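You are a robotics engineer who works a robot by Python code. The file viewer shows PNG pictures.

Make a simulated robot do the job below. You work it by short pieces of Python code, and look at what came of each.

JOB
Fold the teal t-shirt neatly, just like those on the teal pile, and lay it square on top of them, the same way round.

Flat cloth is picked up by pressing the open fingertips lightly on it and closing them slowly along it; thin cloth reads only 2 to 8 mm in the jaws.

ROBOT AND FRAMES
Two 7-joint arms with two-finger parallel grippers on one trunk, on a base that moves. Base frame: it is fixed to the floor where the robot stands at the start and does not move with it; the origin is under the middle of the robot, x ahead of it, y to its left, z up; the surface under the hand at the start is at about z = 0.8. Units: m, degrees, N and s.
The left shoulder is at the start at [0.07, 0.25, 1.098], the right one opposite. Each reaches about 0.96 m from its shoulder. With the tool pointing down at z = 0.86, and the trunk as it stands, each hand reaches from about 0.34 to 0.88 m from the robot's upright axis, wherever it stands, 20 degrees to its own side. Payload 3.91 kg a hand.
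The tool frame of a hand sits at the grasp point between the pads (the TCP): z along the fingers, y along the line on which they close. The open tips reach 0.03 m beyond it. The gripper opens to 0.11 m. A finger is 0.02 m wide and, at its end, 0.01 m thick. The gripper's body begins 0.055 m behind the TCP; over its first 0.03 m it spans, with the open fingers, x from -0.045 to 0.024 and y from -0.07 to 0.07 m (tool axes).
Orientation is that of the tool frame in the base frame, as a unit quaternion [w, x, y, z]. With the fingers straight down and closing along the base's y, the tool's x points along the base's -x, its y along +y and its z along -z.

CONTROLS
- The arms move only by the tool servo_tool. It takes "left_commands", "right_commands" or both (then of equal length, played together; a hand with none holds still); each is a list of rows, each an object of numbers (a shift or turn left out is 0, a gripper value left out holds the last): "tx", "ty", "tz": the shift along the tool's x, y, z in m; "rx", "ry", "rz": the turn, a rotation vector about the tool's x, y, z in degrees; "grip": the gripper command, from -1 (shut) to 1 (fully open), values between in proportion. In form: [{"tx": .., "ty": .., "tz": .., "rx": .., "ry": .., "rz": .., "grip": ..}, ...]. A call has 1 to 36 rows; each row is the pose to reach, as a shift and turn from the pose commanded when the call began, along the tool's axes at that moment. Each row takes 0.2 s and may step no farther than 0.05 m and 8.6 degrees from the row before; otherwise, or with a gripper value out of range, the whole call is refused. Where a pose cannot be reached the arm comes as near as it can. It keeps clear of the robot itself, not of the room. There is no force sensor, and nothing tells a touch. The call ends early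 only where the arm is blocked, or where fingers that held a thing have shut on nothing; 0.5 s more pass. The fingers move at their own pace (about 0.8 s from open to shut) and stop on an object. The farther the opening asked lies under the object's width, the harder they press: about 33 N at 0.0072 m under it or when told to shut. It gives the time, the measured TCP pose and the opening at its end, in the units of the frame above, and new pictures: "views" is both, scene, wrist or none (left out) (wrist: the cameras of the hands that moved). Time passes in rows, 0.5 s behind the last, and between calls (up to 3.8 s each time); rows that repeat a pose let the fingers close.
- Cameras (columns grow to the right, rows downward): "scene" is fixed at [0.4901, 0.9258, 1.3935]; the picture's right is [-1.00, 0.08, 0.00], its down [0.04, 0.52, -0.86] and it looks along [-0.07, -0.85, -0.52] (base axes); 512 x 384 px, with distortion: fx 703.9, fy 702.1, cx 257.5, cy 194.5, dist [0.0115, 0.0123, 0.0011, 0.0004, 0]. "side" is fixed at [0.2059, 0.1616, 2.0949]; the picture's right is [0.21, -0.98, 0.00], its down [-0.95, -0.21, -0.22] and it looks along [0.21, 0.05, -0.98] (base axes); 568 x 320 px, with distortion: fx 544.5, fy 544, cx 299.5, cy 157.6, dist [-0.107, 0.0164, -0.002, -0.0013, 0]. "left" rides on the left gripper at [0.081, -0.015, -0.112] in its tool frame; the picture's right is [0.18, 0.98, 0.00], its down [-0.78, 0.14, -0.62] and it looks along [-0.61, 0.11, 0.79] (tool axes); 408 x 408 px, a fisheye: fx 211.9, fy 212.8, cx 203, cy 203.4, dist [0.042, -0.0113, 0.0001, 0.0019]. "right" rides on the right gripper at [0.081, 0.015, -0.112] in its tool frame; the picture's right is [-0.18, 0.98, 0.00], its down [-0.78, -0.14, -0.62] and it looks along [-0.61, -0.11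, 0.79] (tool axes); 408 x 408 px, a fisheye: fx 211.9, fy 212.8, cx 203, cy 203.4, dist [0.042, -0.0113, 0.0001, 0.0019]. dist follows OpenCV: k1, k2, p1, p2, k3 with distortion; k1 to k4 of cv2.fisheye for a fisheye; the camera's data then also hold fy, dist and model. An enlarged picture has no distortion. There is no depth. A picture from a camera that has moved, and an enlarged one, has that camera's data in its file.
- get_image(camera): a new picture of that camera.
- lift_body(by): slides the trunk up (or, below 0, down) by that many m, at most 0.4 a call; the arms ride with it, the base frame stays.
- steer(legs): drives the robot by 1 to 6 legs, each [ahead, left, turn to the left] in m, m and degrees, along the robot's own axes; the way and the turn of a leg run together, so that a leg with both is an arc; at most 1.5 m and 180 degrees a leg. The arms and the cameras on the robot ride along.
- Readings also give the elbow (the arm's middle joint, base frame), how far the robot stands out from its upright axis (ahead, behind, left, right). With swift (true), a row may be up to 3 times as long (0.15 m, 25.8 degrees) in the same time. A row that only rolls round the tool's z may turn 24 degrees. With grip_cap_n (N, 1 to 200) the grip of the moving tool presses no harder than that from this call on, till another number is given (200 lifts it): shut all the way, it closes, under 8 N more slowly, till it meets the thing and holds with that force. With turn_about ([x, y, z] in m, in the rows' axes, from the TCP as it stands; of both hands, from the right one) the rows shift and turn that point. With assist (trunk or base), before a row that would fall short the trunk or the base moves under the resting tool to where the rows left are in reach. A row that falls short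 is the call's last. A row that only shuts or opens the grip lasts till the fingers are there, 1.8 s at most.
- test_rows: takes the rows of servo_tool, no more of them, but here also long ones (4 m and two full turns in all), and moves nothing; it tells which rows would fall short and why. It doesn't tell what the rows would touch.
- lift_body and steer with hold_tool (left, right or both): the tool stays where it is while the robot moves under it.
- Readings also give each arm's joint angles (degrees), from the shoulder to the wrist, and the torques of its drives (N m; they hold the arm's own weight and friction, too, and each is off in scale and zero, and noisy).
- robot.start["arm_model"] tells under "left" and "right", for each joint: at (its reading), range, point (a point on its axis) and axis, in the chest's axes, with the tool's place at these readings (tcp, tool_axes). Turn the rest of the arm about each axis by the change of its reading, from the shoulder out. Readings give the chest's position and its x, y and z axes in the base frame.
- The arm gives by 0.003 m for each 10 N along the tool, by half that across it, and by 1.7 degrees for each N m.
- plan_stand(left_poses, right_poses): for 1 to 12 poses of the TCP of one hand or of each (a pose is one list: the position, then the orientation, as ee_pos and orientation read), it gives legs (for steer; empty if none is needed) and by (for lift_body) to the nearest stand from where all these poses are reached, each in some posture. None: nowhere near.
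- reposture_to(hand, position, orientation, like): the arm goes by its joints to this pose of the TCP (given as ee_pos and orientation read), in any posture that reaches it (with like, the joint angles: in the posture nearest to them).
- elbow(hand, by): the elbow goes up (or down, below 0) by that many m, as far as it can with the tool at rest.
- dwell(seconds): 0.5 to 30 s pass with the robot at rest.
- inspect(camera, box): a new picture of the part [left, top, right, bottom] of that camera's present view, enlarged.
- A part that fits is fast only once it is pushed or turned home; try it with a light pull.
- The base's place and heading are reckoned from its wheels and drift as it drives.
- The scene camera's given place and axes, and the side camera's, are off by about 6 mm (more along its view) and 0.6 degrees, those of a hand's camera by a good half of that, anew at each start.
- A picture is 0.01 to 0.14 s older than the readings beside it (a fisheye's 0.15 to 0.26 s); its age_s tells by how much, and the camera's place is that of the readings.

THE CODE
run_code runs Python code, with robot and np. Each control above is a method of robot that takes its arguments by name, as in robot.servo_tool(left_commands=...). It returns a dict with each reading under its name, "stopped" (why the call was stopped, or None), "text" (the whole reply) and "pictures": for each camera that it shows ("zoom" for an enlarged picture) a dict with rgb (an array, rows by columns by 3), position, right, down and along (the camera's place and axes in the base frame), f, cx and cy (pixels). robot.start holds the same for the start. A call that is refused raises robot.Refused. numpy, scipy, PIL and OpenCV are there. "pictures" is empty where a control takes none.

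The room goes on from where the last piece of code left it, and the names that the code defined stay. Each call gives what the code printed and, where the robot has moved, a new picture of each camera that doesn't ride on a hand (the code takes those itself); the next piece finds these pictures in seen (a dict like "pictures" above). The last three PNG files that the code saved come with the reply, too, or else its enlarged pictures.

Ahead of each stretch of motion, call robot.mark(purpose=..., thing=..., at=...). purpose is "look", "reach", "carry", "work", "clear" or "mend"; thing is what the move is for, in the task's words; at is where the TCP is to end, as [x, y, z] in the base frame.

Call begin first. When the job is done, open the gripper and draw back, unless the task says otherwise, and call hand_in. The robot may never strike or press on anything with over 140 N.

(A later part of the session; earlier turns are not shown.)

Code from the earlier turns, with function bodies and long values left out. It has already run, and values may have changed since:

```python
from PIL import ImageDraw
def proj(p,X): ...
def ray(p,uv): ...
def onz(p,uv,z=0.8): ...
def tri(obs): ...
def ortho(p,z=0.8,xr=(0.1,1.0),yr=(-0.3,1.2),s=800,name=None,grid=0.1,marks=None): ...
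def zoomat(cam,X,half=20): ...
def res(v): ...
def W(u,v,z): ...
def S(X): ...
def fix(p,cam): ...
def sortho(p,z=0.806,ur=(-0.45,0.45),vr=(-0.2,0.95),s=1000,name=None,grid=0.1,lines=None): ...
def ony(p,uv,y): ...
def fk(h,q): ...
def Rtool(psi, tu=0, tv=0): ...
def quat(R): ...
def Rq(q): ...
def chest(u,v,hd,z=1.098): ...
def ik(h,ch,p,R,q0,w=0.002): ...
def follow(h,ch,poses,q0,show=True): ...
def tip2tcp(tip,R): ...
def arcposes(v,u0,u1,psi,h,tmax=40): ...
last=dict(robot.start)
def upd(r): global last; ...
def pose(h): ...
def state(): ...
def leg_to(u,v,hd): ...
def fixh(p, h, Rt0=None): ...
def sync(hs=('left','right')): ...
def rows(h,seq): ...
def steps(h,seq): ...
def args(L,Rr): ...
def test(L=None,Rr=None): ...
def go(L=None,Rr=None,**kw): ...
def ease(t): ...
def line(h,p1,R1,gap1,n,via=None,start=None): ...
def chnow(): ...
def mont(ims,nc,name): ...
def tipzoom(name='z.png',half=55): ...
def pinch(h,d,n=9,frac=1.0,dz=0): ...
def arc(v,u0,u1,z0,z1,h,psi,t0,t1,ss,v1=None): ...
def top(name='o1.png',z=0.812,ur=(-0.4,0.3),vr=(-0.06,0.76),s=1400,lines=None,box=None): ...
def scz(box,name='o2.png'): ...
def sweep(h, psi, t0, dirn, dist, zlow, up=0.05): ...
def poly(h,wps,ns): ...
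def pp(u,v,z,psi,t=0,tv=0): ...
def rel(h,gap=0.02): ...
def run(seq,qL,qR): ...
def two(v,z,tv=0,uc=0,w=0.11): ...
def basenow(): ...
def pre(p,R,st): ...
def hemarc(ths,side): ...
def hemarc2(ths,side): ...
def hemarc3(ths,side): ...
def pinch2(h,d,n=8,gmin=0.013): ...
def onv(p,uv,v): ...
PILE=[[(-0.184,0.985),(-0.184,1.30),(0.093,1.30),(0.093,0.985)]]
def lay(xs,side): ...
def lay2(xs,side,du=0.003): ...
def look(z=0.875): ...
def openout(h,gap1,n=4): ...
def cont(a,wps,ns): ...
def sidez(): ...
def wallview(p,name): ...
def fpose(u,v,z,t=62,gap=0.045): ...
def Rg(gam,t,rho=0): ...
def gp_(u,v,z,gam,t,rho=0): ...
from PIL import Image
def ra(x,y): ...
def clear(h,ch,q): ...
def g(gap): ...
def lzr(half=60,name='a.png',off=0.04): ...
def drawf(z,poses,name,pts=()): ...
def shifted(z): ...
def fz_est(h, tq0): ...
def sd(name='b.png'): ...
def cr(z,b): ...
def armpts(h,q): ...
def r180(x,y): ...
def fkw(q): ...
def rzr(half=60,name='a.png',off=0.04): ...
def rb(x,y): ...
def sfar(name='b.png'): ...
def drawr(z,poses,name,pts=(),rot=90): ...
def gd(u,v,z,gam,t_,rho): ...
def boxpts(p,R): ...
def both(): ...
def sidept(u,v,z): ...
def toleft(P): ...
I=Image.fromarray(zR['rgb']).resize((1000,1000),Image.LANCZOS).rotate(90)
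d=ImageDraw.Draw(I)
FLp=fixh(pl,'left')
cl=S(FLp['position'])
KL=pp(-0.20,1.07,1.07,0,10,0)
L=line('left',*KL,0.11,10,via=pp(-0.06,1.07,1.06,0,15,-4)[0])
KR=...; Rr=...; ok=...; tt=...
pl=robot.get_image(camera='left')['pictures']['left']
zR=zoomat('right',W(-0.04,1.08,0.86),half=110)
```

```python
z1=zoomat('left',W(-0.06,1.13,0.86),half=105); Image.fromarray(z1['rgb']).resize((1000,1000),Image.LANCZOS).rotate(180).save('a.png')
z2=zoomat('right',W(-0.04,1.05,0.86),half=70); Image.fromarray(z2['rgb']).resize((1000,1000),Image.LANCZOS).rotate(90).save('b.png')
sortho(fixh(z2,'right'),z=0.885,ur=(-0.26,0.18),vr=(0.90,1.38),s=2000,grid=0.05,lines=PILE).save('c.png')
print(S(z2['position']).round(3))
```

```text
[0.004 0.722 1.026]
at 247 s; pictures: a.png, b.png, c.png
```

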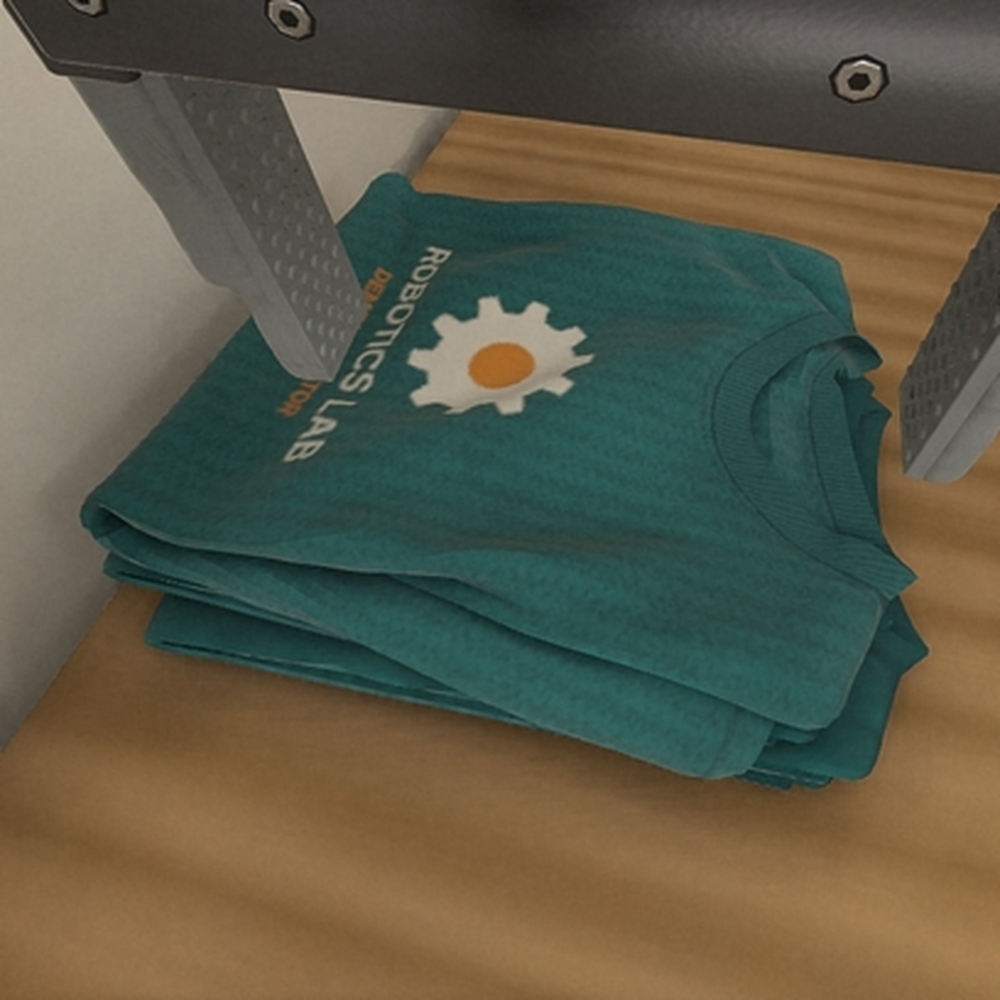

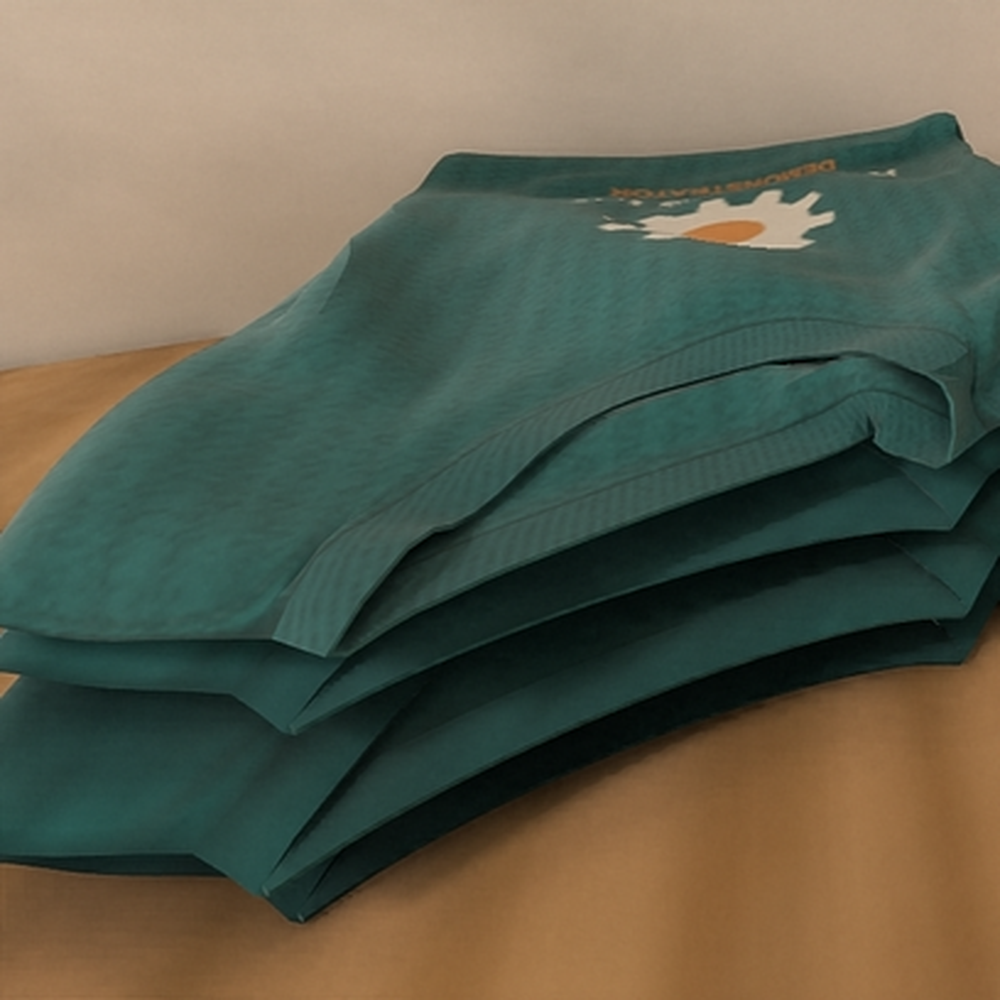

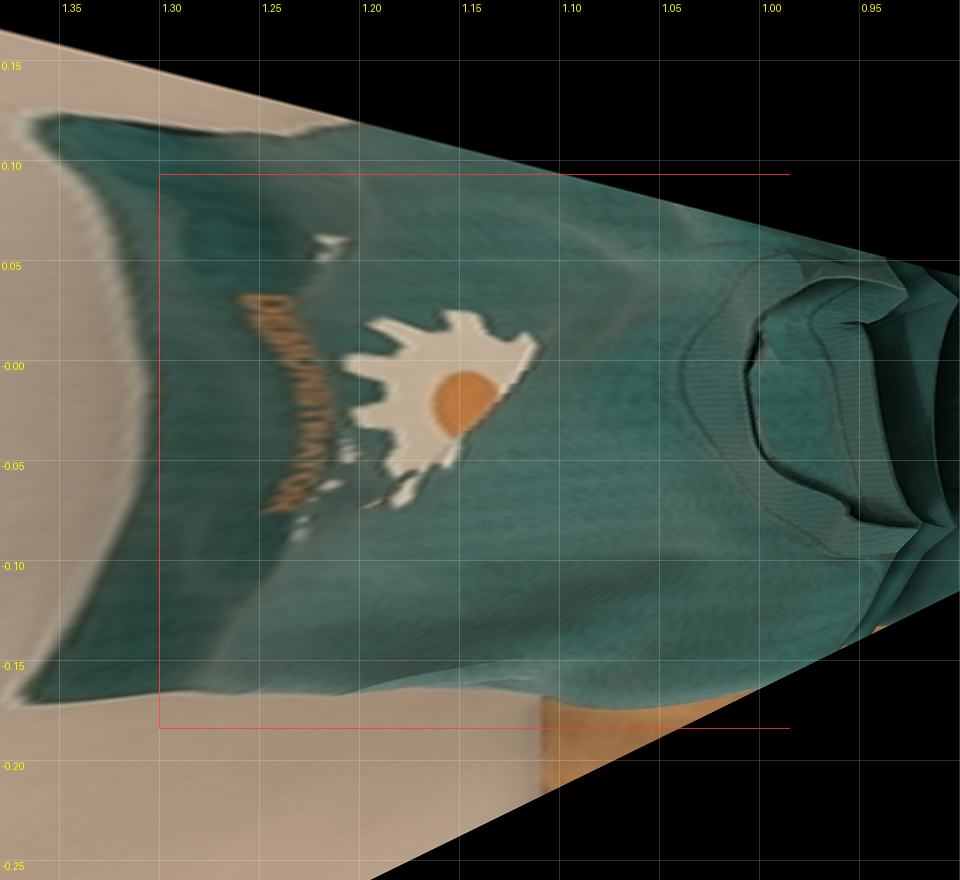

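Request:
hand_in()

```text
Handed in.
```

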